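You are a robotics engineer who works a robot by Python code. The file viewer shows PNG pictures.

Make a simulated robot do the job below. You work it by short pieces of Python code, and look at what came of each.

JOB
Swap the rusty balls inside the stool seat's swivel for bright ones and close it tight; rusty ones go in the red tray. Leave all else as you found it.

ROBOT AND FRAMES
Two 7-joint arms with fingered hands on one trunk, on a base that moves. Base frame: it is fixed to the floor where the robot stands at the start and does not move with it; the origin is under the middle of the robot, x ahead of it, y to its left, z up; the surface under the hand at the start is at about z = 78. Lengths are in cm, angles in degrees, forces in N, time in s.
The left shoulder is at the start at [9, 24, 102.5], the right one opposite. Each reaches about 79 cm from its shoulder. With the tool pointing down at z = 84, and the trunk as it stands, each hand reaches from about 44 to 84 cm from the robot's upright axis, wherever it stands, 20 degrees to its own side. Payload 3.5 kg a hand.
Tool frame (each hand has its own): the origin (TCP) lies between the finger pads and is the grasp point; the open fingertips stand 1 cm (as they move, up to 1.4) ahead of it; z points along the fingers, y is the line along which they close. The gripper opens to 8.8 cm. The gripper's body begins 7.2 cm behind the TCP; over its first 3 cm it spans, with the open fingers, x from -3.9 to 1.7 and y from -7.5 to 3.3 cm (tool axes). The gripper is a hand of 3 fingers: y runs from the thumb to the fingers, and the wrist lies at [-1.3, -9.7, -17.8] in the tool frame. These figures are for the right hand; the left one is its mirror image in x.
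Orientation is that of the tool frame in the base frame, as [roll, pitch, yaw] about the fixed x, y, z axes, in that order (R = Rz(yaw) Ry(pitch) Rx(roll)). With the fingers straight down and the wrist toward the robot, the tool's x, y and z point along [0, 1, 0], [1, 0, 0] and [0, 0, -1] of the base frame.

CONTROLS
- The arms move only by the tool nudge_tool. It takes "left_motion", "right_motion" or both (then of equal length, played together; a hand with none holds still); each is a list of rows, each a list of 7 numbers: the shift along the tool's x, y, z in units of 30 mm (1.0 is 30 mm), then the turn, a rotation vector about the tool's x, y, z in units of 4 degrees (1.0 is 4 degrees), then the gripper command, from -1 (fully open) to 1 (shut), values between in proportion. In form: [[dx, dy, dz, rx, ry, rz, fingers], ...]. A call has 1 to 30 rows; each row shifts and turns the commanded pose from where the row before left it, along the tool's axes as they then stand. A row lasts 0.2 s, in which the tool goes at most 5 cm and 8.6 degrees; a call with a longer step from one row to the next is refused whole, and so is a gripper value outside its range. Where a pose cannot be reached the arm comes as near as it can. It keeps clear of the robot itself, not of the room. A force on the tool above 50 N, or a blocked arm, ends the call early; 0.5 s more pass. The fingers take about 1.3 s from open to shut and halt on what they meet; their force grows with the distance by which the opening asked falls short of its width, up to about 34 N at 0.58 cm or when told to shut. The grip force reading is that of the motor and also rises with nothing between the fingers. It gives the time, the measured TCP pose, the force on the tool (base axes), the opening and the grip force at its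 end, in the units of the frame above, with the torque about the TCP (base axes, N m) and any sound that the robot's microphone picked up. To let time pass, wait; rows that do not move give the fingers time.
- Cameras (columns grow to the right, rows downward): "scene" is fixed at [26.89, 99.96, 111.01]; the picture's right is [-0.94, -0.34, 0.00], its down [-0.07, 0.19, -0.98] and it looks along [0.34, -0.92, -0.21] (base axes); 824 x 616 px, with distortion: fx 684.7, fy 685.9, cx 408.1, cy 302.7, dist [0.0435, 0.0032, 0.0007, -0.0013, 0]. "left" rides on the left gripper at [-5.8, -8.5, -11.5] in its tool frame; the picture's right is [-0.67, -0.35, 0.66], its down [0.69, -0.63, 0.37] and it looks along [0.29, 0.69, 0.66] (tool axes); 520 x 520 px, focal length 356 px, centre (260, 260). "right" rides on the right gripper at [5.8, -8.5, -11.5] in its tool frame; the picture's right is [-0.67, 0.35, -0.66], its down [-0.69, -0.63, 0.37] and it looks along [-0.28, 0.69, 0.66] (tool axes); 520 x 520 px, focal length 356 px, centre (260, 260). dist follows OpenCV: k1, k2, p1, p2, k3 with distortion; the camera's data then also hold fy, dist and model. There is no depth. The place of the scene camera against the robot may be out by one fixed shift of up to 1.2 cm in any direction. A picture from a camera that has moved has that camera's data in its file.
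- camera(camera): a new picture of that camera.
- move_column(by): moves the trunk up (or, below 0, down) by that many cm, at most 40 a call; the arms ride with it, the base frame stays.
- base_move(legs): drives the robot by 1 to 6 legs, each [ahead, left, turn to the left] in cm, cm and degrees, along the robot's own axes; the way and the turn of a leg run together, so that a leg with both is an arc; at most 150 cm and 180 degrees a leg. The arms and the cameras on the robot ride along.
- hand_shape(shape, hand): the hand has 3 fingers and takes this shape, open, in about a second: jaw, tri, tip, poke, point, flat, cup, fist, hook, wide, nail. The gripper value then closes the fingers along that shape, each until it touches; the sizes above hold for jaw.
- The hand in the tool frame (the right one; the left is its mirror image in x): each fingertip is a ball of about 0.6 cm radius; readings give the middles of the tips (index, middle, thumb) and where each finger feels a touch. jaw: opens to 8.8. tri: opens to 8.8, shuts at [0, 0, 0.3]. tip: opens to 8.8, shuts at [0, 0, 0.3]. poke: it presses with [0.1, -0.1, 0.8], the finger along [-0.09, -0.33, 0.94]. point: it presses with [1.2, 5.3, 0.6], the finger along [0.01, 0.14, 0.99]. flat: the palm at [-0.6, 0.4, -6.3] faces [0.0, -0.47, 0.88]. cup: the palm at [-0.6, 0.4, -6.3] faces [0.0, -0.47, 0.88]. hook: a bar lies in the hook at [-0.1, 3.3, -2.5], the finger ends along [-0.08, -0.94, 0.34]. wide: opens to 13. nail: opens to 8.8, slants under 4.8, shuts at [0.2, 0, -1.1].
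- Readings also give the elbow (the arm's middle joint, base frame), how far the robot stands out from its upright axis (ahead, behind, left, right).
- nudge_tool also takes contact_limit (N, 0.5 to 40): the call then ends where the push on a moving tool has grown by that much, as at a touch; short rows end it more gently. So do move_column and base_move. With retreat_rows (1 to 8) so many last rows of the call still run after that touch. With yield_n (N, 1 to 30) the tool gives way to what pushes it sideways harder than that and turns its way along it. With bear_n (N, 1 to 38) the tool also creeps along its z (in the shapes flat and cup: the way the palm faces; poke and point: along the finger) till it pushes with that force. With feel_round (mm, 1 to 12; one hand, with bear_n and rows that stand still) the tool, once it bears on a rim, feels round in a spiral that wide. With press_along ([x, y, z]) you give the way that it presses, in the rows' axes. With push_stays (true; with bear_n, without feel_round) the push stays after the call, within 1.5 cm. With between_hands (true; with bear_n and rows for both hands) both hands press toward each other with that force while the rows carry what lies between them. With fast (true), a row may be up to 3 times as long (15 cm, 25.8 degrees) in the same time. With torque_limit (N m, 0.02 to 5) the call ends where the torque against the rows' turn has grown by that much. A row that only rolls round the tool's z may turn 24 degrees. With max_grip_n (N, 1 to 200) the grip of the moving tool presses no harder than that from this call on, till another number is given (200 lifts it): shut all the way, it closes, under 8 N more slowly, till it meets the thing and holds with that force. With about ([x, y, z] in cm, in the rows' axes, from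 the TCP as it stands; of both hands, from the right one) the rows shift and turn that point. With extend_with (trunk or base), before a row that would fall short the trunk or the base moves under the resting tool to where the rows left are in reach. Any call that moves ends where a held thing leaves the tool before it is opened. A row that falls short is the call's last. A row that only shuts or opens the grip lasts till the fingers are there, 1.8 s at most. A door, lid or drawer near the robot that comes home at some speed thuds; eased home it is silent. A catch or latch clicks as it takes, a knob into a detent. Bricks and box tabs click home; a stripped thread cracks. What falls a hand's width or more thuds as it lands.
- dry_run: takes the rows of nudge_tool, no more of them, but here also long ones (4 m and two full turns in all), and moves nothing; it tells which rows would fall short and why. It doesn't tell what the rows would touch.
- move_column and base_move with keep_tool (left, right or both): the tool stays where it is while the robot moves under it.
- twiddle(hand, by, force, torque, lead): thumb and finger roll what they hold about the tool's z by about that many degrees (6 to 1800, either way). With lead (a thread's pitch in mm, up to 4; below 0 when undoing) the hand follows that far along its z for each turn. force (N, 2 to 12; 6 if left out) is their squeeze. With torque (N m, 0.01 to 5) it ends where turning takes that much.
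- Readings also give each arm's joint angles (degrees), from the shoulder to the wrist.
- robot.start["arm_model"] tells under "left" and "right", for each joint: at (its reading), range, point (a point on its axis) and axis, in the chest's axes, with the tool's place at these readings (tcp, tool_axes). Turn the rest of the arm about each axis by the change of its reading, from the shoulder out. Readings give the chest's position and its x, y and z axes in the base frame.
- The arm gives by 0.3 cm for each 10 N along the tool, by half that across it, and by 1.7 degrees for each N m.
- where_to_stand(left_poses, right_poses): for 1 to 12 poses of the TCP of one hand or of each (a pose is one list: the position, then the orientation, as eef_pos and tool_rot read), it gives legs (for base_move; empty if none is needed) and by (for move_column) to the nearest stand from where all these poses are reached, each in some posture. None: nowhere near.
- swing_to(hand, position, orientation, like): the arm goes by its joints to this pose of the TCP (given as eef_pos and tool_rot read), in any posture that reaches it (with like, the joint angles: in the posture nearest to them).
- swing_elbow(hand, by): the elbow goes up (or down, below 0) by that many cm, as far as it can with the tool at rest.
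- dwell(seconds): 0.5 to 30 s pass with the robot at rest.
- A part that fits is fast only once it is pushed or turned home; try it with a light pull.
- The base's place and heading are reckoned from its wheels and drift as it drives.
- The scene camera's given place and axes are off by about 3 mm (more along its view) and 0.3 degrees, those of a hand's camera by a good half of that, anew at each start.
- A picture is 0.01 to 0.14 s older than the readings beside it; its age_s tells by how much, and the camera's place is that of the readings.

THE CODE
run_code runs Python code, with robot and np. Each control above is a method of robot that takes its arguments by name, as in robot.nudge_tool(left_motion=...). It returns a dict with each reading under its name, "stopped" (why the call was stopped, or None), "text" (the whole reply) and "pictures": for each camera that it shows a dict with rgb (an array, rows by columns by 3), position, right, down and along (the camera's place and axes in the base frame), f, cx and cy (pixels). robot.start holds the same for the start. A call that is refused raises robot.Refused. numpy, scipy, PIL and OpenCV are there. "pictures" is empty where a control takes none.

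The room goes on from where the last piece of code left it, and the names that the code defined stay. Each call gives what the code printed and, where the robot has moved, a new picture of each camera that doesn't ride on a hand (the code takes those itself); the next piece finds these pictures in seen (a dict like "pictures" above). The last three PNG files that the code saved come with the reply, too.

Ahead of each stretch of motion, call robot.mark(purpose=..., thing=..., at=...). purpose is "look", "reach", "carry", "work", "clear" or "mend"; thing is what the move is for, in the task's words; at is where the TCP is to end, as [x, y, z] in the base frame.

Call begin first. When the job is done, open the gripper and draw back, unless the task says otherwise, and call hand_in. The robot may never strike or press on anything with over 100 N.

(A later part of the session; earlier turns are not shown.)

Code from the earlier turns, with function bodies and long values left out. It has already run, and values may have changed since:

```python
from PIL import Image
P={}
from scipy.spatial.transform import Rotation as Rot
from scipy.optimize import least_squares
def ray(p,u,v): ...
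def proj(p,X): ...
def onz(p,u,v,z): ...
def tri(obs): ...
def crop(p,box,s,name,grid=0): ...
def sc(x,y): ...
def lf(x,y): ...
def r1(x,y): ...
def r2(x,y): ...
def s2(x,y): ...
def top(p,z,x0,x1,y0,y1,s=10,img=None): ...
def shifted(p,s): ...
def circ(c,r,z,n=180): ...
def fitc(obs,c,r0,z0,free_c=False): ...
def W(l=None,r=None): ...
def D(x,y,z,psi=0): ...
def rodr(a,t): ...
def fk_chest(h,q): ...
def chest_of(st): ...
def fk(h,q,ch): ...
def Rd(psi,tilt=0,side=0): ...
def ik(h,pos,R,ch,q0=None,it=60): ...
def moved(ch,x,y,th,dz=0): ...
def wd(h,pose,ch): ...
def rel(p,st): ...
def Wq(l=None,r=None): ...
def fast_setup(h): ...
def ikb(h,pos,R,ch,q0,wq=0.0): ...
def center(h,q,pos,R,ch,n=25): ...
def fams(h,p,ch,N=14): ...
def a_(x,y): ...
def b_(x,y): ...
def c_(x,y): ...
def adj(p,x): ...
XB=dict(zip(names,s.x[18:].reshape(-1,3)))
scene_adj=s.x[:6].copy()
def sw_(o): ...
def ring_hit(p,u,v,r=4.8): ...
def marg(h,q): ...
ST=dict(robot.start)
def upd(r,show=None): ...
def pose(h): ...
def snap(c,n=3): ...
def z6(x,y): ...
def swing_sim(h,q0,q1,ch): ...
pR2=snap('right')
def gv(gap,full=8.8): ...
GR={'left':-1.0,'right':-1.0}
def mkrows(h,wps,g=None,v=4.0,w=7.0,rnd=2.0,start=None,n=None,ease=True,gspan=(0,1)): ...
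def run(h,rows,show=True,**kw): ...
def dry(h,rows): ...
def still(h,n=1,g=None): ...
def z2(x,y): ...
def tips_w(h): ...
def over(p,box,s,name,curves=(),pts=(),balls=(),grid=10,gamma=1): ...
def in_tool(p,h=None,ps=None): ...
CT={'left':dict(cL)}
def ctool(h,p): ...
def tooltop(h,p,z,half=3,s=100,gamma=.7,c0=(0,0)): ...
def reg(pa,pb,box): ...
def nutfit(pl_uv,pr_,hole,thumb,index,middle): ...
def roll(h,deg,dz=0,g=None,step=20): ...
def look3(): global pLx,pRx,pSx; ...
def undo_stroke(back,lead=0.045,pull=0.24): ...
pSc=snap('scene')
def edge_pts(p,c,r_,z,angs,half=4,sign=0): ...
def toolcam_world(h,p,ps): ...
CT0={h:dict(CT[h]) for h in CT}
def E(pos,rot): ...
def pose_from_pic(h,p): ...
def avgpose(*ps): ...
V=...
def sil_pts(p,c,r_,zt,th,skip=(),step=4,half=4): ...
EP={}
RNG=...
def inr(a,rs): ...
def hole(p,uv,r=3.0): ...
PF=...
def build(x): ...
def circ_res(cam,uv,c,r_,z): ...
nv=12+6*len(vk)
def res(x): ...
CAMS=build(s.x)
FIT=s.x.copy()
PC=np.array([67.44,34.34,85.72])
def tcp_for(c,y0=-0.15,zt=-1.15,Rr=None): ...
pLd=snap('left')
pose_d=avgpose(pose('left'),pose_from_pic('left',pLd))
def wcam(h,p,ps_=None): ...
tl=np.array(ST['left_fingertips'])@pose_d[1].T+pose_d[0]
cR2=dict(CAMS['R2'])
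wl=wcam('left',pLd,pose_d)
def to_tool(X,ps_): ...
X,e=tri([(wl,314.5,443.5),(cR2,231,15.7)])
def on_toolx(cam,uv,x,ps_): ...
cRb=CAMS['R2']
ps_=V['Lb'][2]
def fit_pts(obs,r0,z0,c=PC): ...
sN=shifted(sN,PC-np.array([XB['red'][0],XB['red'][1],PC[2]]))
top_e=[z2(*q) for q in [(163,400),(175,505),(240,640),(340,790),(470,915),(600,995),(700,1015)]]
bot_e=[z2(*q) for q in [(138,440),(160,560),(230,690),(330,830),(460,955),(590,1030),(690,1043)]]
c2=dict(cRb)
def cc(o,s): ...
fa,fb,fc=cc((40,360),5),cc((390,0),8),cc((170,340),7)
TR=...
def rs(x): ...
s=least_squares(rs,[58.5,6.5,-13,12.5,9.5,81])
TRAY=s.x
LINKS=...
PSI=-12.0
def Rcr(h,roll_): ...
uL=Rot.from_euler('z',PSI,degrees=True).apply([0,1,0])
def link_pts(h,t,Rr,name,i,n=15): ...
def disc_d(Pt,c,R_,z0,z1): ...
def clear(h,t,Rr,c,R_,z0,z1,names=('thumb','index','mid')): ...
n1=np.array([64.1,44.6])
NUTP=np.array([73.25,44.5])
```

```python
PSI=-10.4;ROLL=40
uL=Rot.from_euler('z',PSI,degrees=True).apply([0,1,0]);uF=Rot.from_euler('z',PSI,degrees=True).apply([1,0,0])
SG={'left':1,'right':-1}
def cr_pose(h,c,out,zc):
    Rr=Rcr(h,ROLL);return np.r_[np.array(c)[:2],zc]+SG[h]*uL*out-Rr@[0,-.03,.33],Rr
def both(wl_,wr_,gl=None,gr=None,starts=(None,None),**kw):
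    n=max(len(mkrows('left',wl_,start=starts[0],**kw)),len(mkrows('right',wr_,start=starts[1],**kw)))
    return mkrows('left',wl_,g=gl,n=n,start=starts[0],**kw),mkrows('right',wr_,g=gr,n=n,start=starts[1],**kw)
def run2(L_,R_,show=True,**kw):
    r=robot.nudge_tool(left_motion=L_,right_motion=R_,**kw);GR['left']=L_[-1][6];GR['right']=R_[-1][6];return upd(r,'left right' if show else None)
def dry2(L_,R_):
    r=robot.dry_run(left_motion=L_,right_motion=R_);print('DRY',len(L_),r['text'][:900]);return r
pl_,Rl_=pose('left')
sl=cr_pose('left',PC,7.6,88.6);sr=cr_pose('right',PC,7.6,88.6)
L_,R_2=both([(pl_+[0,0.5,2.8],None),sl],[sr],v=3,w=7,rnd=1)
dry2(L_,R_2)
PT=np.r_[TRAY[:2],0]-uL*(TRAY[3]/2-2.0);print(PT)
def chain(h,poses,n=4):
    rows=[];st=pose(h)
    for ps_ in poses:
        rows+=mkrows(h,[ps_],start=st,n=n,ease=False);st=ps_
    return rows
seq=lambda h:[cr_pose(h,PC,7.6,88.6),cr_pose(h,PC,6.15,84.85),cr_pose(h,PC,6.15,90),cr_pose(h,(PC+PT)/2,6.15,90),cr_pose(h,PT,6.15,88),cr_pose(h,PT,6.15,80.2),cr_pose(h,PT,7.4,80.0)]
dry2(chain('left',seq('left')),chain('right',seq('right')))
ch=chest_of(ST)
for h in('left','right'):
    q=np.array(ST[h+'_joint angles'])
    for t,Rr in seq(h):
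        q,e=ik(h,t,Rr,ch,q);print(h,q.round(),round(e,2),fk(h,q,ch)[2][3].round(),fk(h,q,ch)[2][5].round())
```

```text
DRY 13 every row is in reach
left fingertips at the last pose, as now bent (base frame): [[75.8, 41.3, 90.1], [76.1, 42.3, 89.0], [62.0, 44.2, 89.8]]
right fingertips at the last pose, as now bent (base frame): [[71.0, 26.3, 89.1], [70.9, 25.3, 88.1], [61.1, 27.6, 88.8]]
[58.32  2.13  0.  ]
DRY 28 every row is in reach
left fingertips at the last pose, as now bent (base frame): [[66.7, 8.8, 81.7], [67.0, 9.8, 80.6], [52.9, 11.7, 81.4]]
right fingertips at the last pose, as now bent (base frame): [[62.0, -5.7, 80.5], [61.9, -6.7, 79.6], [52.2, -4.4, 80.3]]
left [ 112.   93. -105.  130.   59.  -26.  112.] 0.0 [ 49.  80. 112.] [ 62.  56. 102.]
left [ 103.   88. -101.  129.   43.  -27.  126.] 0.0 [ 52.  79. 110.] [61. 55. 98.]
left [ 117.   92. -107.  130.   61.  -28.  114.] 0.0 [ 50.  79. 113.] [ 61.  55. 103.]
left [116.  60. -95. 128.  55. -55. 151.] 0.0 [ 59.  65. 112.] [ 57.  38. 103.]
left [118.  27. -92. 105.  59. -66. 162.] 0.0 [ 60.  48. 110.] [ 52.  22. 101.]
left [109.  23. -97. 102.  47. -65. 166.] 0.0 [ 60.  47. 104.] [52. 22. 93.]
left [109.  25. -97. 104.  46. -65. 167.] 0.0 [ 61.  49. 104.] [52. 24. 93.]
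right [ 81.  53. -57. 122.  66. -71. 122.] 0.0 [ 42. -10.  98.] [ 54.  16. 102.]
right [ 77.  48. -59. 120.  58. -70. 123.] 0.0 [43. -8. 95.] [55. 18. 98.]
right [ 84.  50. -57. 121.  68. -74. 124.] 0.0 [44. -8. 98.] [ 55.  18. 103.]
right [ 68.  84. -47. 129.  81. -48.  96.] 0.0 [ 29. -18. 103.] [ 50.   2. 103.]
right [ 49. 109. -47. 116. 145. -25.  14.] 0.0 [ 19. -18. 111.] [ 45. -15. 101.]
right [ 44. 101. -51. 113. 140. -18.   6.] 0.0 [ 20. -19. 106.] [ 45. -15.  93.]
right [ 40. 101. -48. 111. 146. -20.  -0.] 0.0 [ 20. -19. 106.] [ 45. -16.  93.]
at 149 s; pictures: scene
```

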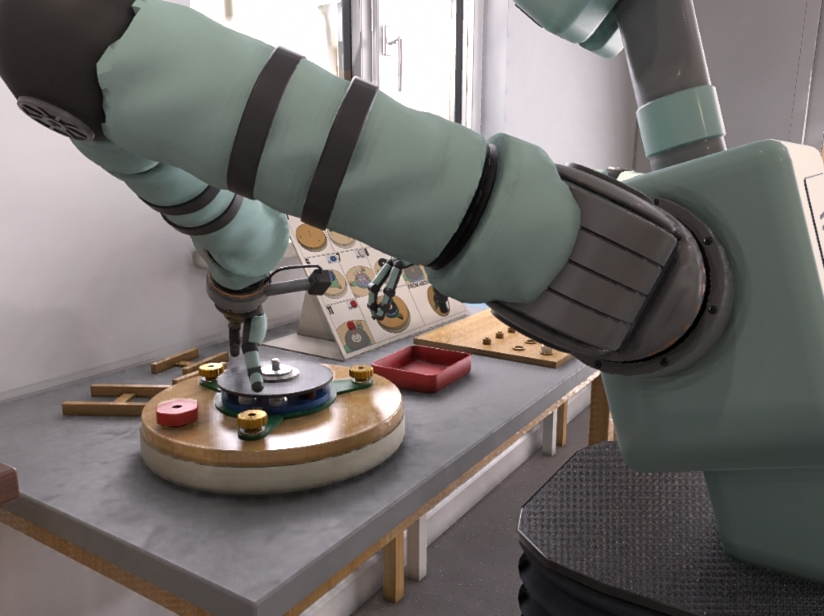

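```python
robot.mark(purpose='reach',thing="the swivel's top plate with its washers (both hands)",at=[float(x) for x in sl[0]])
r=run2(L_,R_2)
r=upd(robot.hand_shape(shape='tip',hand='left'));r=upd(robot.hand_shape(shape='tip',hand='right'),'left right');GR['left']=GR['right']=-1.0
CMD={'left':sl,'right':sr}
pLe=snap('left');pRe=snap('right');pSe=snap('scene')
for h,p,nm in(('left',pLe,'a.png'),('right',pRe,'b.png')):
    w_=wcam(h,p);print(h,avgpose(pose(h),pose_from_pic(h,p))[0],CMD[h][0])
    over(w_,(0,0,520,520),2,nm,curves=[circ(PC,6.575,85.86)],balls=[(t,.58) for t in np.r_[tips_w('left'),tips_w('right')]],gamma=.7,grid=50)
```

```text
t 152.1 stopped: None
  left [68.75, 42.22, 88.72] [-179.9, 40.4, 79.8] F [0.5, -0.4, 1.2] T [0.01, 0.03, -0.02] gap 12.92 grip 0.0 
     tips [[-0.49, 7.0, -1.28], [0.94, 7.11, -1.1], [-0.02, -7.12, -1.44]] q [115.3, 94.7, -106.9, 131.2, 60.4, -26.1, 111.5] elb [48.73, 80.39, 112.02]
  right [66.05, 26.69, 88.95] [-179.8, -40.2, 79.8] F [-0.8, -0.3, -0.2] T [-0.01, 0.03, -0.01] gap 8.8 grip 0.1 
     tips [[0.41, 4.93, 0.18], [-0.94, 5.08, 0.37], [-0.02, -4.99, 0.12]] q [81.3, 53.3, -55.3, 122.9, 67.4, -72.1, 122.0] elb [42.52, -9.68, 97.32]
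  > left joints allow a turn about the tool's z of: [360.0, -110.0]
  > right joints allow a turn about the tool's z of: [50.0, -40.0]
t 153.9 stopped: None
  left [68.77, 42.22, 88.75] [-179.8, 40.3, 79.9] F [0.1, 0.1, -0.6] T [0.0, 0.02, 0.0] gap 8.76 grip 0.1 
     tips [[0.04, 4.91, 0.18], [0.67, -0.37, -3.88], [-0.04, -5.01, 0.11]] q [115.4, 94.7, -107.0, 131.2, 60.5, -26.1, 111.4] elb [48.73, 80.39, 112.02]
  right [66.04, 26.66, 88.95] [-179.8, -40.2, 79.8] F [0.2, -0.2, 0.2] T [0.03, 0.01, 0.01] gap 8.61 grip 0.0 
     tips [[-0.07, 4.62, 0.22], [-0.85, -0.33, -3.53], [-0.02, -4.99, 0.12]] q [81.3, 53.3, -55.3, 122.9, 67.4, -72.0, 121.9] elb [42.15, -9.61, 97.48]
left [68.81 42.25 88.83] [68.88 42.02 88.85]
right [66.11 26.71 88.96] [66.06 26.65 88.85]
at 154 s; pictures: scene, a.png, b.png
```

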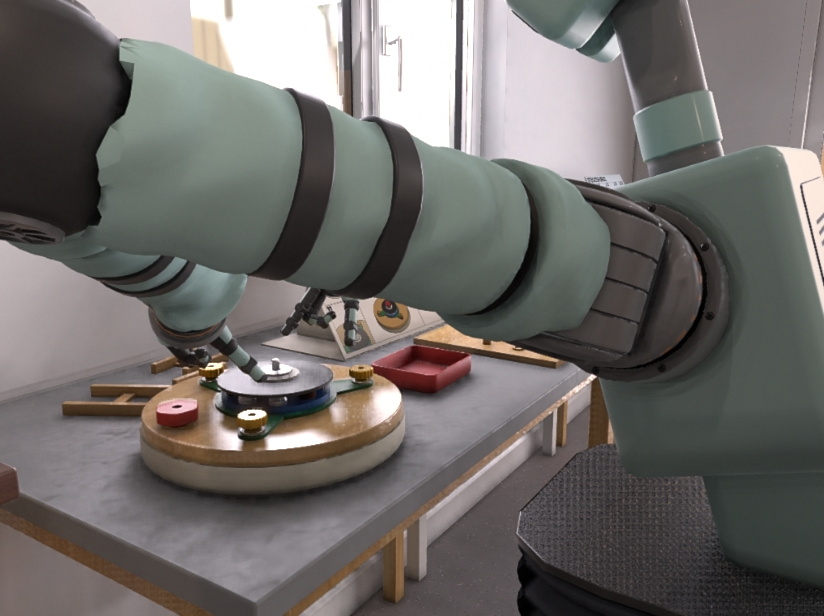

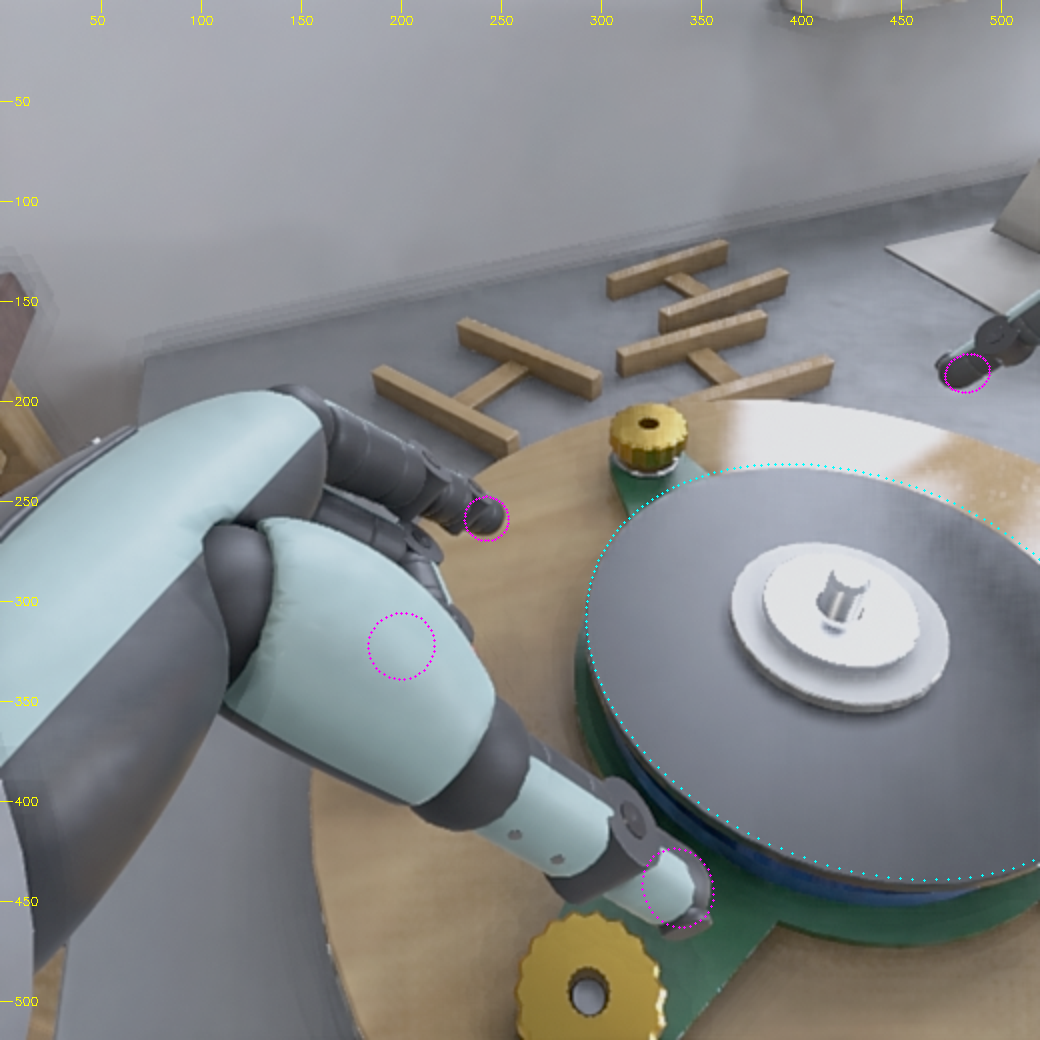

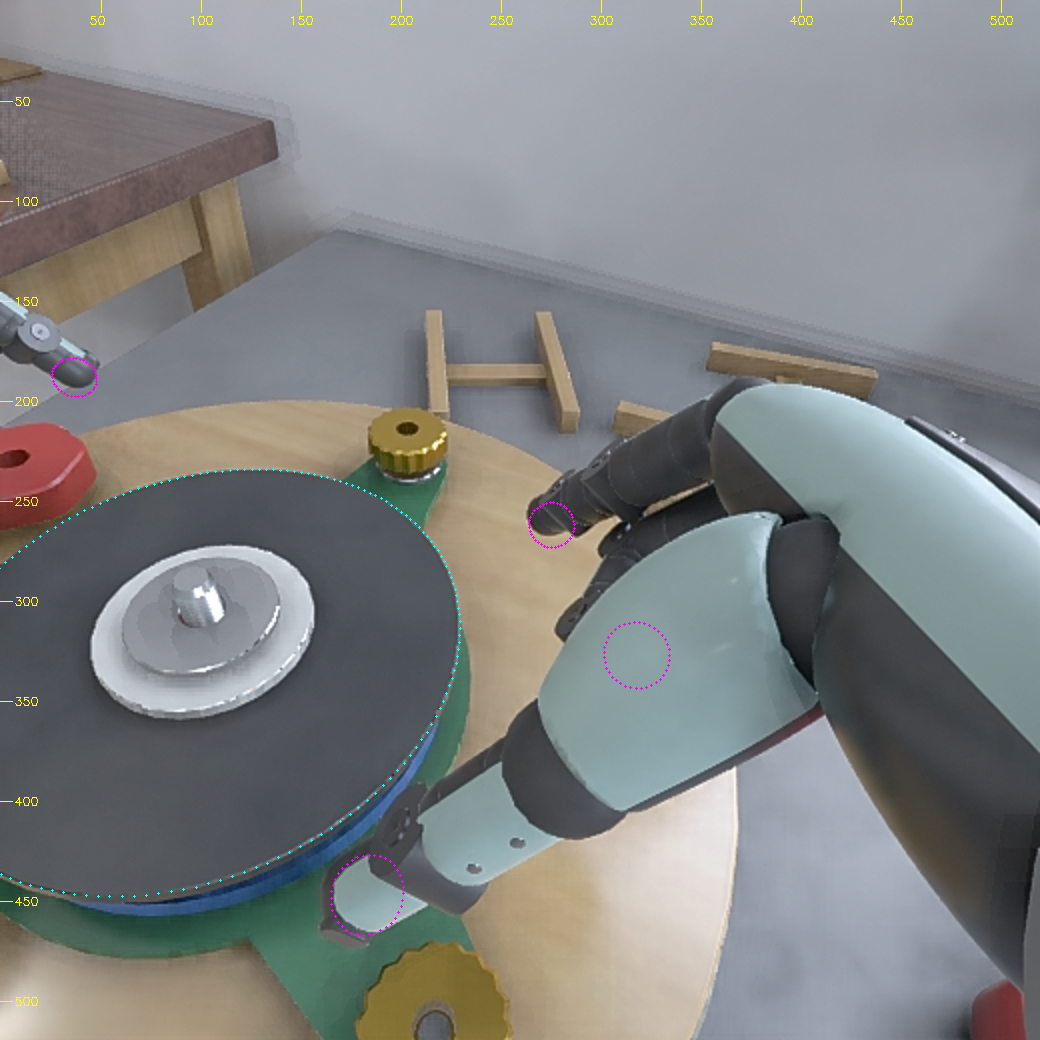

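```python
V['Le']=('left',pLe,avgpose(pose('left'),pose_from_pic('left',pLe)));V['Re']=('right',pRe,avgpose(pose('right'),pose_from_pic('right',pRe)))
V['Ld']=('left',pLd,pose_d)
def mosaic(items,name,sz=30,s=10,gamma=.7,cols=5):
    ims=[]
    for p,uv in items:
        b=(int(uv[0])-sz//2,int(uv[1])-sz//2,int(uv[0])+sz//2,int(uv[1])+sz//2)
        ims.append(crop((255*(p['rgb']/255.)**gamma).astype(np.uint8),b,s,None,5))
    while len(ims)%cols: ims.append(np.zeros_like(ims[0]))
    Image.fromarray(np.vstack([np.hstack(ims[i:i+cols]) for i in range(0,len(ims),cols)])).save(name)
mosaic([(pLe,(324,211)),(pLe,(294,493)),(pRe,(203,214)),(pRe,(217,505)),(pLd,(192,270)),(pR2,(270,250)),(pR2,(285,270)),(pR2,(178,448)),(pLe,(242,258)),(pRe,(38,185))],'a.png',sz=50,s=8)
```

```text
at 154 s; pictures: a.png
```

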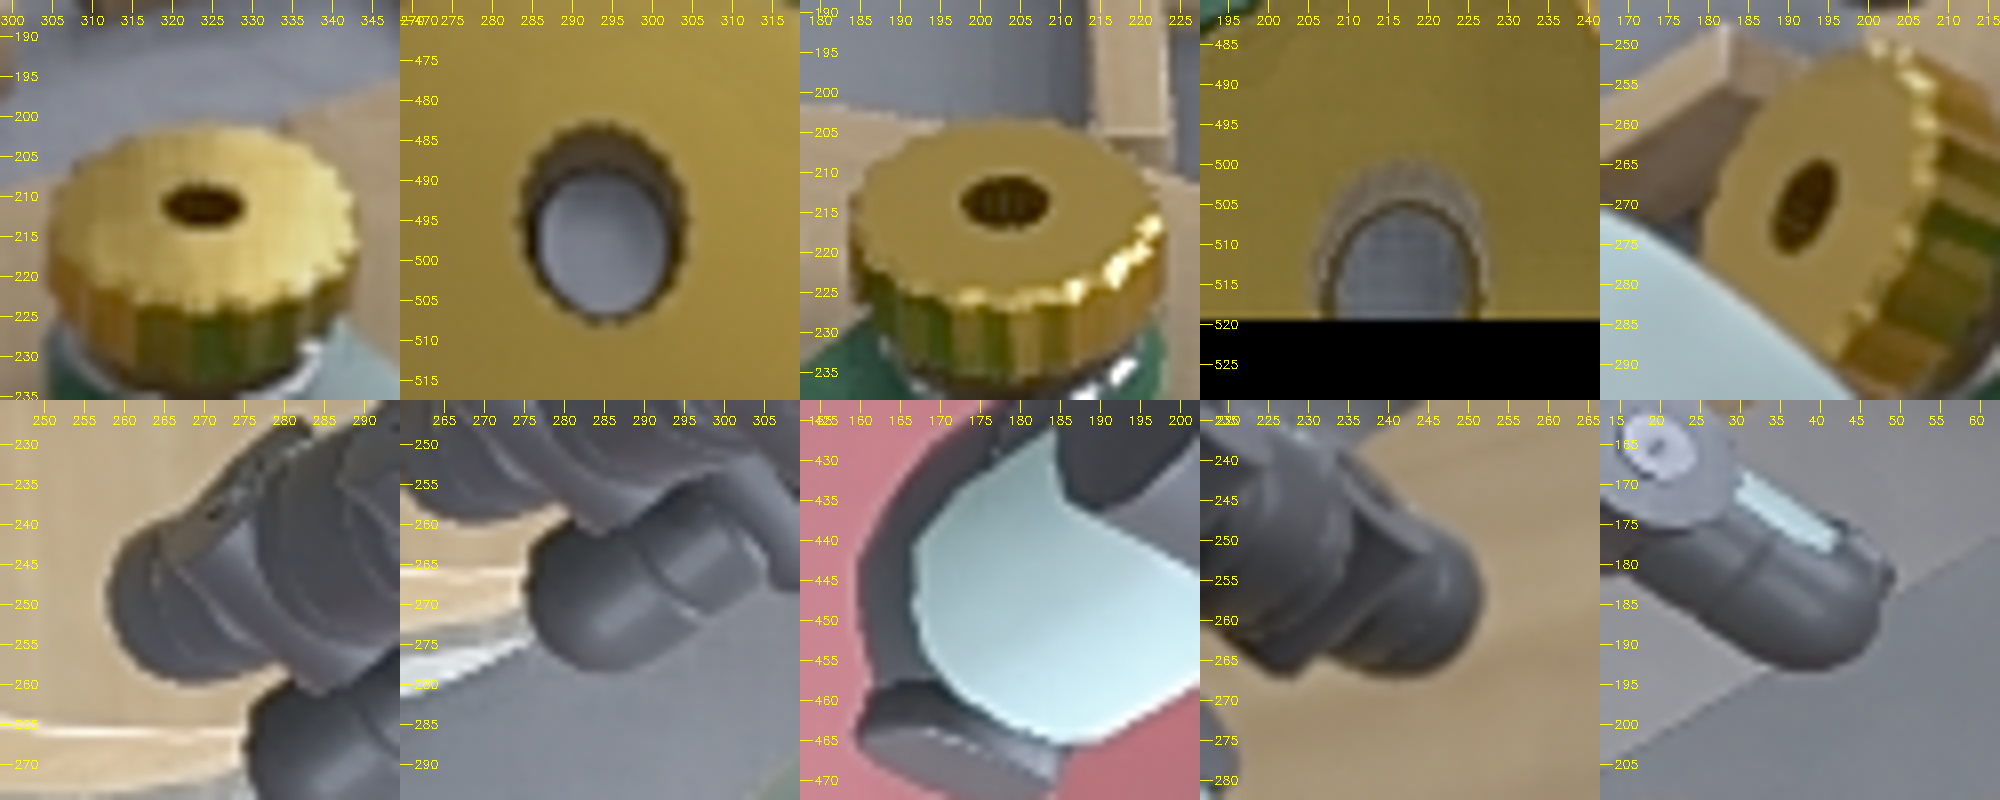

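```python
for k in('Le','Re','Ld'):
    h,p,ps_=V[k];EP[k]=[e for e in sil_pts(toolcam_world(h,p,ps_),PC[:2],6.575,85.86,.28,half=4) if e[1]>1.2]
RNG.update({'Le':[(280,460),(180,215)],'Re':[(230,420),(100,150)],'Ld':[(225,335),(95,150)]})
PF['n3'].update({'Le':(323.9,211.2),'Re':(203.1,213.6),'Ld':(192.0,270.2)});PF['n2']['Re']=(216.8,511.6)
PF['n1']={'Le':(293.8,495.2)}
TIPS=[('left',[0.02,4.9,0.17],(241.6,257.1)),('left',[0.0,-4.98,0.1],(336.3,446.5)),('left',[0.02,3.41,0.31],(252.9,275.6)),('left',[0.04,-3.5,0.3],(317,402.3)),
('right',[0.45,4.92,0.19],(268.3,249.3)),('right',[-0.92,5.04,0.33],(285.5,268.3)),('right',[0,-4.99,0.11],(178,445.5))]
vk=list(V);nv=12+6*len(vk)
ED={k:(np.array([e[0] for e in EP[k] if inr(e[2],RNG[k])]),np.array([e[3] for e in EP[k] if inr(e[2],RNG[k])])) for k in vk}
def res(x):
    cams=build(x);cx_,cy_,r_,zt,th=x[nv:nv+5];F=x[nv+5:].reshape(4,3)
    r=[x[:12]/np.array(([.12]*3+[.25]*3)*2),x[12:nv]/np.array(([.06]*3+[.12]*3)*len(vk)),[(th-.3)/.1]]
    for k in vk:
        uv,near=ED[k];r.append(circ_res(cams[k],uv,(cx_,cy_),r_,zt-th*near)/np.where(near,1.5,.8))
    for Xi,n in zip(F,PF):
        for k,uv in PF[n].items(): r.append((proj(cams[k],Xi)[0]-uv)/.5)
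    r.append([(F[0,2]-F[1,2])/.03,(F[0,2]-F[3,2])/.03]);r.append((F[2,:2]-[cx_,cy_])/.08);r.append(((F[0]+F[1]+F[3])[:2]/3-F[2,:2])/.05)
    c={'left':adj(CT0['left'],x[:6]),'right':adj(CT0['right'],x[6:12])}
    for h,X,uv in TIPS: r.append((proj(c[h],X)[0]-uv)/1.0)
    t,Rr=V['Le'][2];d=x[12+6*vk.index('Le'):][:6]
    r.append((proj(cams['Re'],t+d[:3]+Rot.from_rotvec(np.radians(d[3:])).as_matrix()@Rr@[0.02,4.9,.17])[0]-(38.3,184.2))/1.0)
    return np.concatenate(r)
s=least_squares(res,np.r_[np.zeros(nv),67.44,34.34,6.57,85.85,.28,60.25,26.27,85.25,78.03,32.12,85.25,67.45,34.34,88.55,64.1,44.6,85.25],loss='soft_l1')
np.set_printoptions(precision=3)
print('cams',s.x[:12].reshape(2,6));print('poses',dict(zip(vk,s.x[12:nv].reshape(-1,6))));print('plate',s.x[nv:nv+5]);print(s.x[nv+5:].reshape(4,3));print(np.sqrt(np.mean(s.fun**2)),s.fun[-16:])
np.set_printoptions(precision=2)
CAMS=build(s.x);FIT=s.x.copy();CT['left']=adj(CT0['left'],s.x[:6]);CT['right']=adj(CT0['right'],s.x[6:12])
FE=dict(zip(PF,s.x[nv+5:].reshape(4,3)));PC=np.array([s.x[nv],s.x[nv+1],s.x[nv+3]-.14]);PR=s.x[nv+2]
def fitted_pose(k):
    t,Rr=V[k][2];d=FIT[12+6*vk.index(k):][:6];return t+d[:3],Rot.from_rotvec(np.radians(d[3:])).as_matrix()@Rr
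CMD={'left':fitted_pose('Le'),'right':fitted_pose('Re')}
for h in CMD: print(h,CMD[h][0],Rot.from_matrix(CMD[h][1]).as_euler('xyz',degrees=True))
```

```text
cams [[ 0.024  0.058 -0.096  0.321 -0.221  0.013]
 [-0.173  0.177  0.026  0.03   0.014  0.002]]
poses {'R1': array([ 0.007,  0.006, -0.044, -0.047,  0.035,  0.02 ]), 'R2': array([ 0.007,  0.005, -0.001,  0.055,  0.052,  0.013]), 'L2': array([ 0.021, -0.025,  0.014,  0.007,  0.032,  0.053]), 'L3': array([ 0.035,  0.026,  0.047,  0.074, -0.023, -0.   ]), 'La': array([-0.002, -0.052, -0.057, -0.01 ,  0.026, -0.   ]), 'Lb': array([-0.132,  0.04 ,  0.006, -0.127, -0.029, -0.049]), 'Lc': array([ 0.001,  0.01 , -0.027,  0.048, -0.021,  0.007]), 'Le': array([ 0.062, -0.007,  0.055, -0.121, -0.011, -0.039]), 'Re': array([-0.081,  0.027,  0.022,  0.001,  0.005, -0.025]), 'Ld': array([-0.004, -0.039, -0.016,  0.01 ,  0.03 ,  0.02 ])}
plate [67.428 34.33   6.56  85.85   0.236]
[[60.291 26.241 85.261]
 [77.984 32.16  85.26 ]
 [67.466 34.339 88.532]
 [64.09  44.626 85.261]]
0.7943762495520947 [ 0.133  0.058 -0.845 -4.61   0.261  1.248  0.139  0.408  0.737  1.303
 -0.433 -0.223  0.66  -0.519 -1.688  0.386]
left [68.87 42.25 88.88] [-179.88   40.4    79.9 ]
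right [66.03 26.74 88.98] [-179.7  -40.1   79.7]
at 154 s; pictures: none, as the robot has not moved
```

```python
def move2(wl_,wr_,gl=None,gr=None,show=True,opts={},**kw):
    L_,R_=both(wl_,wr_,gl,gr,starts=(CMD['left'],CMD['right']),**kw)
    r=run2(L_,R_,show,**opts)
    CMD['left']=wl_[-1];CMD['right']=wr_[-1]
    return r
def CR(c,out,zc): return [cr_pose('left',c,out,zc)],[cr_pose('right',c,out,zc)]
robot.mark(purpose='reach',thing="the swivel's top plate with its washers (both hands)",at=[float(x) for x in cr_pose('left',PC,6.2,84.85)[0]])
r=move2(*CR(PC,7.25,84.85),gl=gv(4.0),gr=gv(4.0),v=0.9,gspan=(0,.7),opts=dict(contact_limit=3))
def see(names=('a.png','b.png'),curves=None,boxes=((200,180,520,500),(0,180,320,500)),s=3.5):
    global pLx,pRx,wl,wr
    pLx=snap('left');pRx=snap('right');wl=toolcam_world('left',pLx,CMD['left']);wr=toolcam_world('right',pRx,CMD['right'])
    tp=np.r_[np.array(ST['left_fingertips'])[[0,2]]@CMD['left'][1].T+CMD['left'][0],np.array(ST['right_fingertips'])[[0,2]]@CMD['right'][1].T+CMD['right'][0]]
    for w_,nm,b in zip((wl,wr),names,boxes): over(w_,b,s,nm,curves=curves if curves is not None else [circ(PC,PR,PC[2]+.14)],balls=[(t,.58) for t in tp],gamma=.7,grid=20)
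    return tp
tp=see();print(tp,np.linalg.norm(tp[:,:2]-PC[:2],axis=1))
pSx=snap('scene');crop(pSx,(170,320,380,440),7,'c.png',10)
```

```text
t 156.7 stopped: None
  left [68.81, 41.61, 85.01] [-179.9, 40.0, 79.6] F [-0.9, -0.3, 0.1] T [-0.03, -0.02, 0.03] gap 3.9 grip 0.0 
     tips [[0.01, 2.61, 0.32], [0.67, -0.37, -3.88], [0.01, -2.66, 0.32]] q [105.1, 91.0, -102.2, 130.1, 46.2, -26.1, 121.7] elb [50.78, 79.48, 110.17]
  right [66.17, 26.89, 85.02] [-179.9, -40.0, 79.4] F [0.4, 0.2, -0.3] T [-0.01, 0.02, 0.05] gap 4.0 grip 0.1 
     tips [[-0.09, 2.67, 0.31], [-0.8, -0.33, -3.92], [-0.03, -2.65, 0.26]] q [76.3, 50.8, -56.9, 121.7, 60.1, -70.1, 121.6] elb [41.82, -9.21, 94.72]
  > left joints allow a turn about the tool's z of: [360.0, -120.0]
  > right joints allow a turn about the tool's z of: [50.0, -350.0]
[[71.34 41.   84.85]
 [66.15 41.95 84.85]
 [68.76 26.63 84.81]
 [63.53 27.61 84.88]] [7.73 7.73 7.81 7.77]
at 157 s; pictures: scene, a.png, b.png, c.png
```

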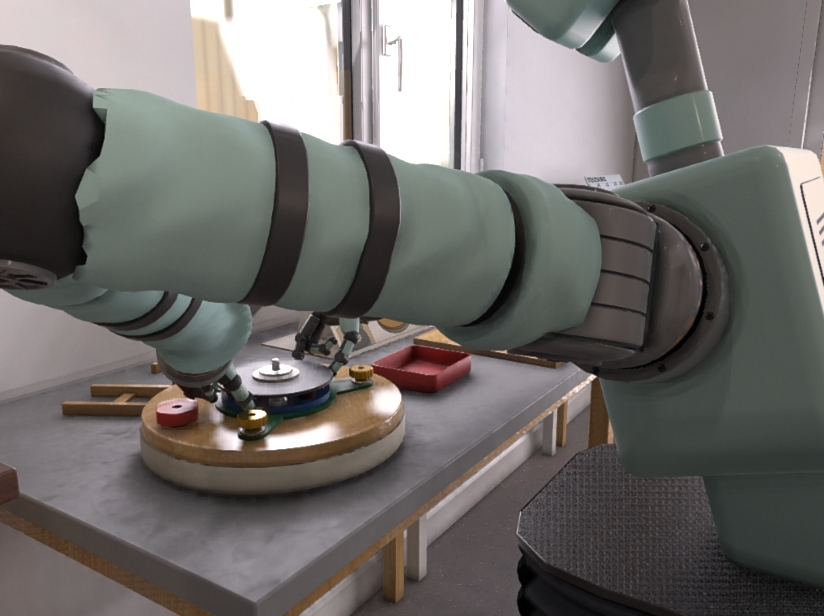

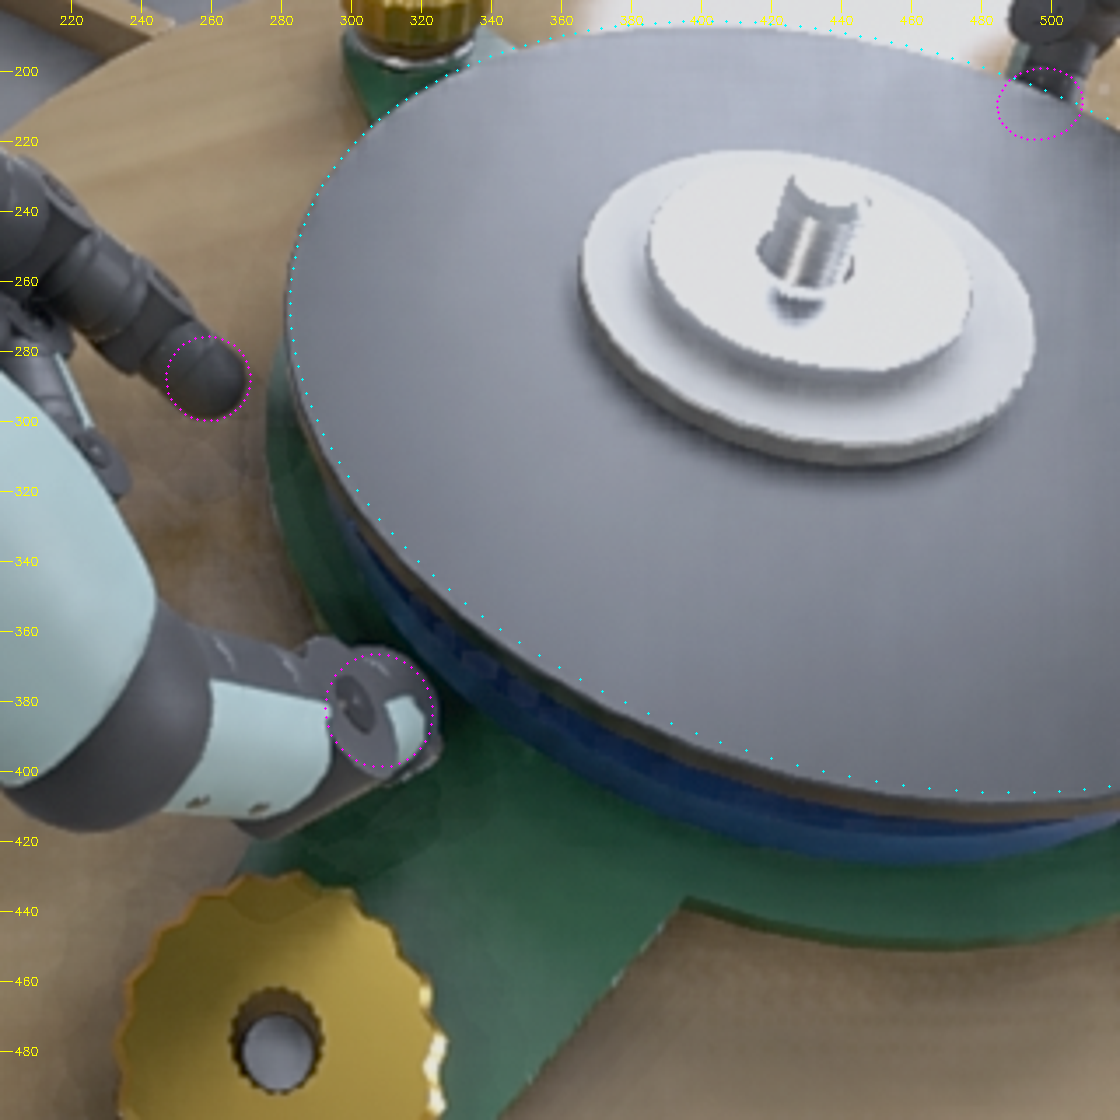

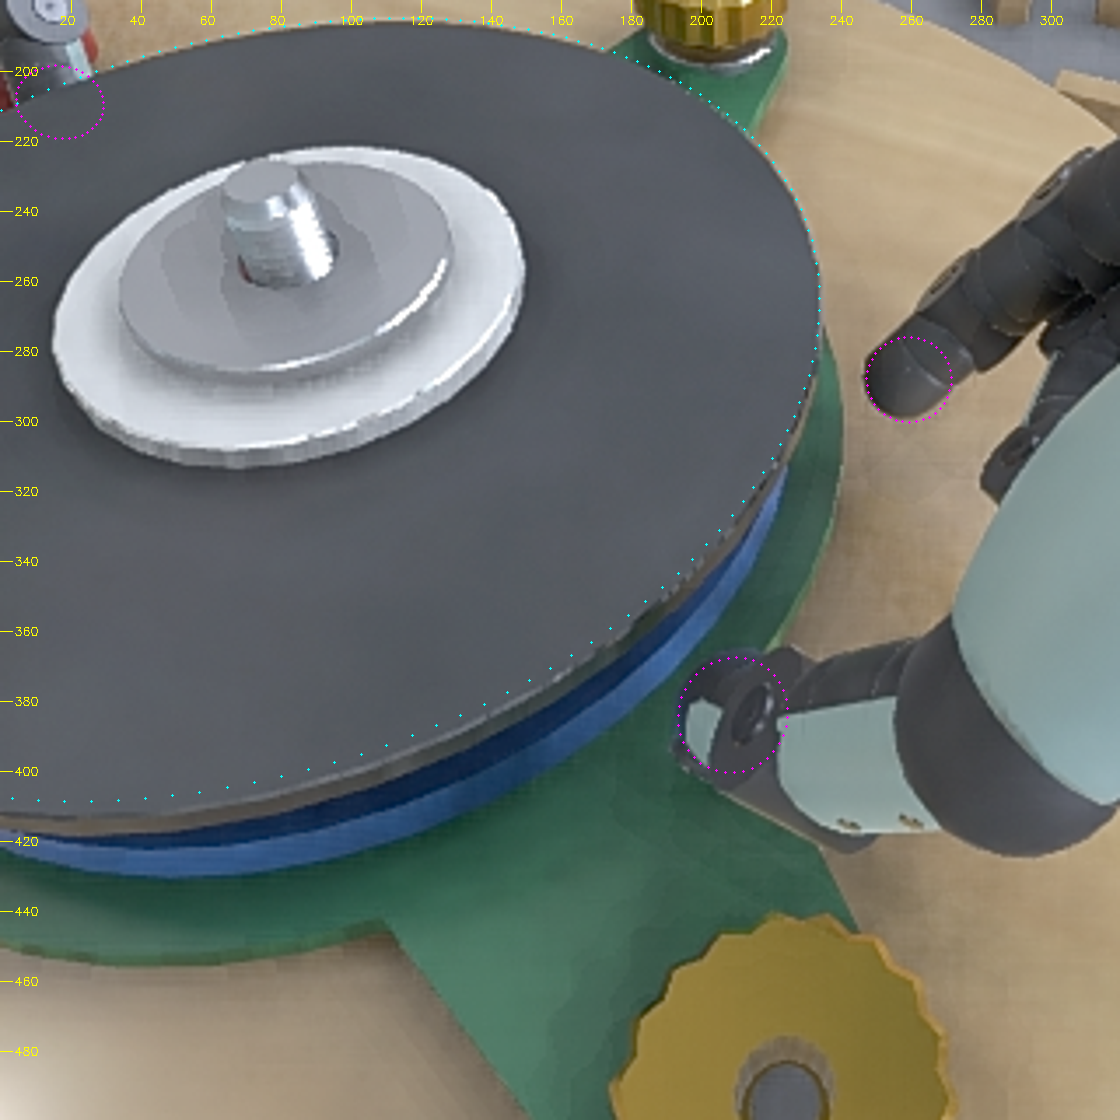

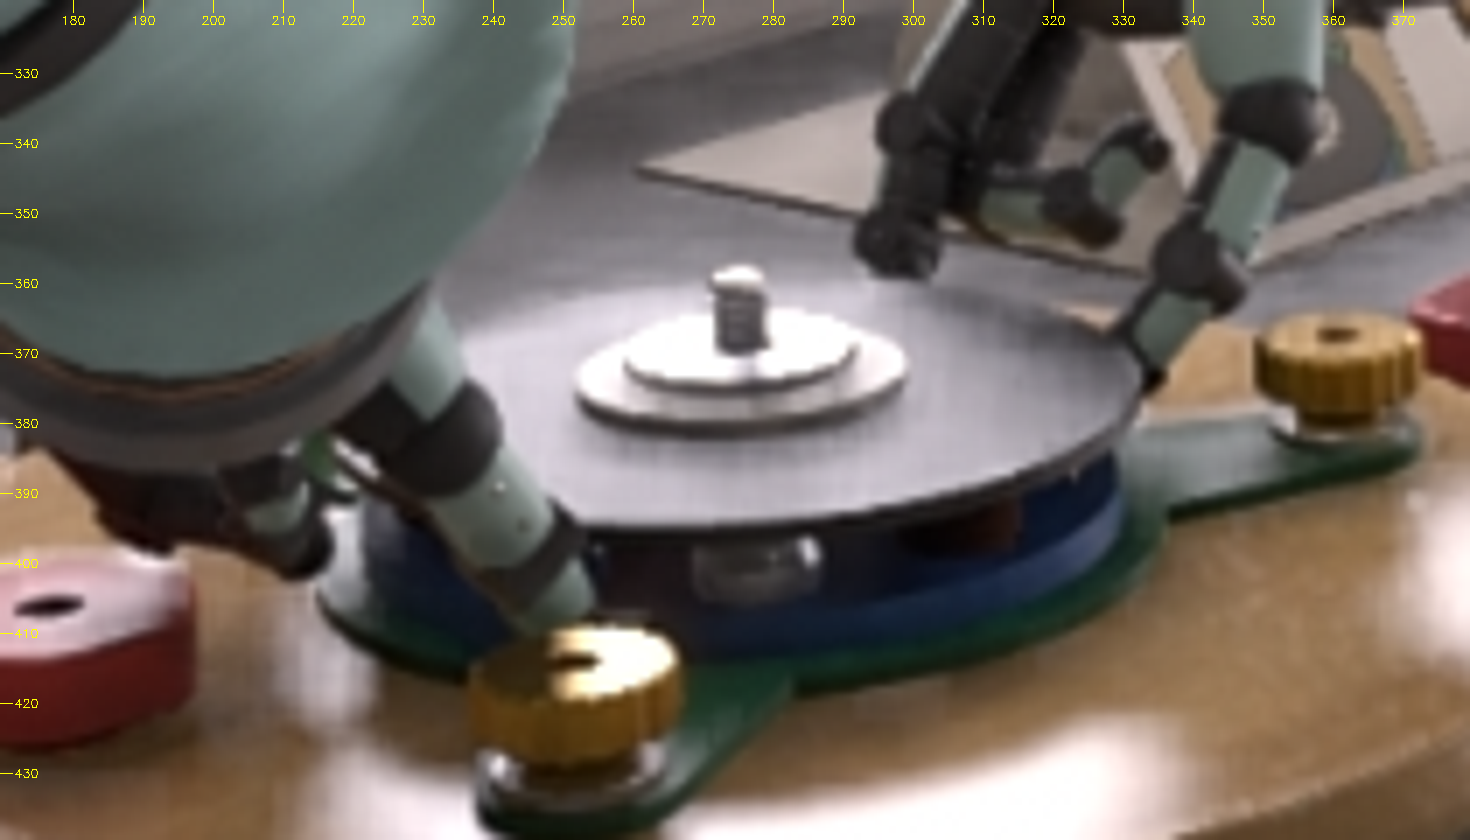

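```python
def localize(h,p,ps_,circles,sig=(.15,.15),verbose=True):
    """circles: (centre, r, z, angle ranges, half, weight sigma). Returns the hand pose in the swivel's frame."""
    t,Rr=ps_
    for it in range(2):
        w_=toolcam_world(h,p,(t,Rr));obs=[]
        for c,r_,z,rs,half,sg in circles:
            angs=[a for a in range(0,360,4 if r_>2 else 20) if inr(a,rs)]
            e=[x for x in edge_pts(w_,c,r_,z,angs,half if it==0 else min(half,2.6)) if x[1]>1.0]
            if len(e)>2: obs.append((np.array([x[0] for x in e]),c,r_,z,sg))
        def mk(x): return ps_[0]+x[:3],Rot.from_rotvec(np.radians(x[3:])).as_matrix()@ps_[1]
        def f(x):
            cam=toolcam_world(h,p,mk(x))
            return np.concatenate([x[:3]/sig[0],x[3:]/sig[1]]+[circ_res(cam,uv,c,r_,z)/sg for uv,c,r_,z,sg in obs])
        s=least_squares(f,np.zeros(6),loss='soft_l1');t,Rr=mk(s.x)
    if verbose: print(h,'corr',s.x,'n',[len(o[0]) for o in obs],'rms',round(float(np.sqrt(np.mean(s.fun**2))),2))
    return t,Rr
ALL=[(0,360)]
def holes(*ns): return [(FE[n],.355,85.26,ALL,4,.8) for n in ns]
LP=localize('left',pLx,CMD['left'],[(PC,PR,85.85,[(300,450)],3,.8),(PC,PR,85.6,[(150,190)],3,1.5)]+holes('n1','n3'))
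RP=localize('right',pRx,CMD['right'],[(PC,PR,85.85,[(250,400)],3,.8),(PC,PR,85.6,[(150,190)],3,1.5)]+holes('n2','n3'))
CMD={'left':LP,'right':RP}
tp=see(curves=[circ(PC,PR,85.85),circ(PC,PR,85.6)]+[circ(FE[n],.355,85.26,20) for n in('n1','n2','n3')],boxes=((200,160,520,520),(0,160,320,520)),s=3)
print(tp,np.linalg.norm(tp[:,:2]-PC[:2],axis=1))
```

```text
left corr [ 0.01 -0.06  0.06  0.01  0.03 -0.07] n [38, 14, 18] rms 0.84
right corr [ 0.05  0.02  0.02 -0.01  0.11 -0.19] n [35, 13, 18] rms 0.85
[[71.34 40.93 84.91]
 [66.16 41.89 84.92]
 [68.81 26.65 84.82]
 [63.58 27.64 84.91]] [7.68 7.66 7.81 7.72]
at 157 s; pictures: a.png, b.png
```

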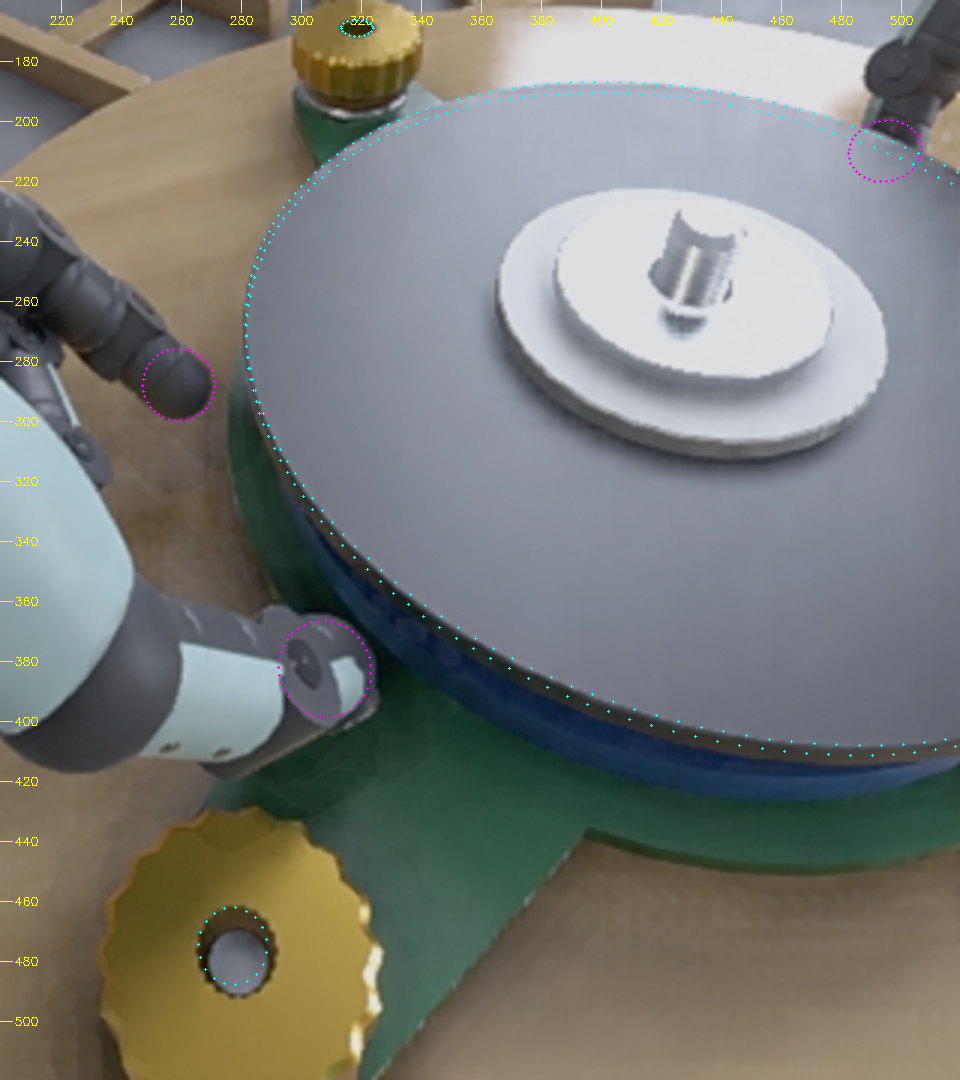

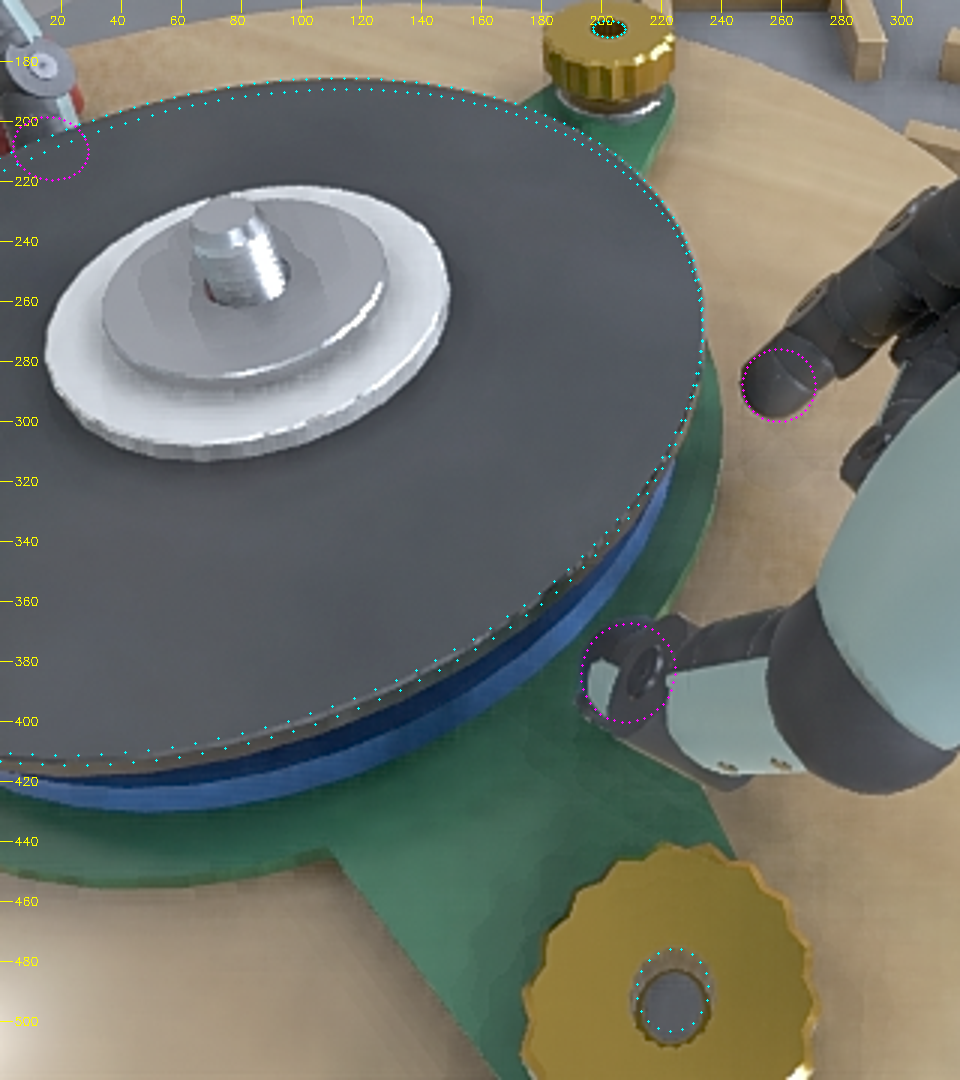

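```python
REF0={'left':(pLx,CMD['left']),'right':(pRx,CMD['right'])}
PC0=PC.copy()
r=move2(*CR(PC,6.2,84.82),v=0.35,opts=dict(contact_limit=3))
pL_in=snap('left');pR_in=snap('right');CMD_in=dict(CMD)
if not r['stopped']:
    robot.mark(purpose='carry',thing="the swivel's top plate with its washers (both hands)",at=[float(x) for x in cr_pose('left',PC,6.2,85.5)[0]])
    L_,R_2=both(*CR(PC,6.2,85.45),starts=(CMD['left'],CMD['right']),v=0.15)
    r=run2(L_+still('left',3),R_2+still('right',3),contact_limit=8)
    CMD={h:cr_pose(h,PC,6.2,85.45) for h in CMD}
    print(r.get('left_mean force'),r.get('right_mean force'))
tp=see(curves=[circ(PC,PR,85.85+.55)],boxes=((200,160,520,520),(0,160,320,520)),s=3)
pSx=snap('scene');crop(pSx,(170,320,380,440),7,'c.png',10)
```

```text
t 158.0 stopped: None
  left [68.47, 40.59, 84.87] [179.9, 39.9, 79.5] F [-0.5, -0.2, 0.1] T [0.03, 0.01, 0.03] gap 3.9 grip 0.1 
     tips [[0.01, 2.61, 0.32], [0.67, -0.37, -3.88], [0.01, -2.66, 0.32]] q [104.0, 89.3, -100.5, 130.7, 44.9, -28.6, 124.9] elb [51.44, 78.84, 109.7]
  right [66.22, 27.91, 84.85] [179.6, -39.9, 79.7] F [-0.2, 0.5, 0.2] T [-0.04, 0.0, -0.03] gap 4.0 grip 0.1 
     tips [[-0.09, 2.67, 0.31], [-0.8, -0.33, -3.92], [-0.03, -2.65, 0.26]] q [76.8, 48.8, -57.5, 121.2, 59.0, -71.6, 122.8] elb [42.38, -8.21, 93.93]
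  > left joints allow a turn about the tool's z of: [360.0, -120.0]
  > right joints allow a turn about the tool's z of: [50.0, -350.0]
t 160.3 stopped: None
  left [68.52, 40.73, 85.46] [-179.9, 39.9, 79.6] F [0.9, 2.3, -2.4] T [0.01, -0.02, -0.02] gap 3.96 grip 0.0 
     tips [[0.01, 2.61, 0.32], [0.67, -0.37, -3.88], [0.01, -2.66, 0.32]] q [105.3, 89.9, -101.0, 130.8, 46.8, -28.4, 123.4] elb [51.19, 78.86, 110.41]
  right [66.35, 27.83, 85.43] [179.5, -39.9, 80.0] F [-0.4, -3.2, -1.3] T [0.03, 0.0, 0.02] gap 3.87 grip 0.0 
     tips [[-0.14, 2.57, 0.39], [-0.71, -0.31, -3.86], [-0.11, -2.64, 0.34]] q [77.5, 49.2, -57.1, 121.4, 60.1, -72.0, 122.8] elb [42.61, -8.4, 94.45]
  > left_touch: [[-0.43, 2.51, 0.37], -, [-0.45, -2.56, 0.45]]
  > right_touch: [[0.33, 2.5, 0.51], -, [0.37, -2.59, 0.53]]
  > left joints allow a turn about the tool's z of: [360.0, -110.0]
  > right joints allow a turn about the tool's z of: [50.0, -350.0]
[0.13, 2.74, -1.72] [-0.6, -2.64, -0.97]
at 161 s; pictures: scene, a.png, b.png, c.png
```

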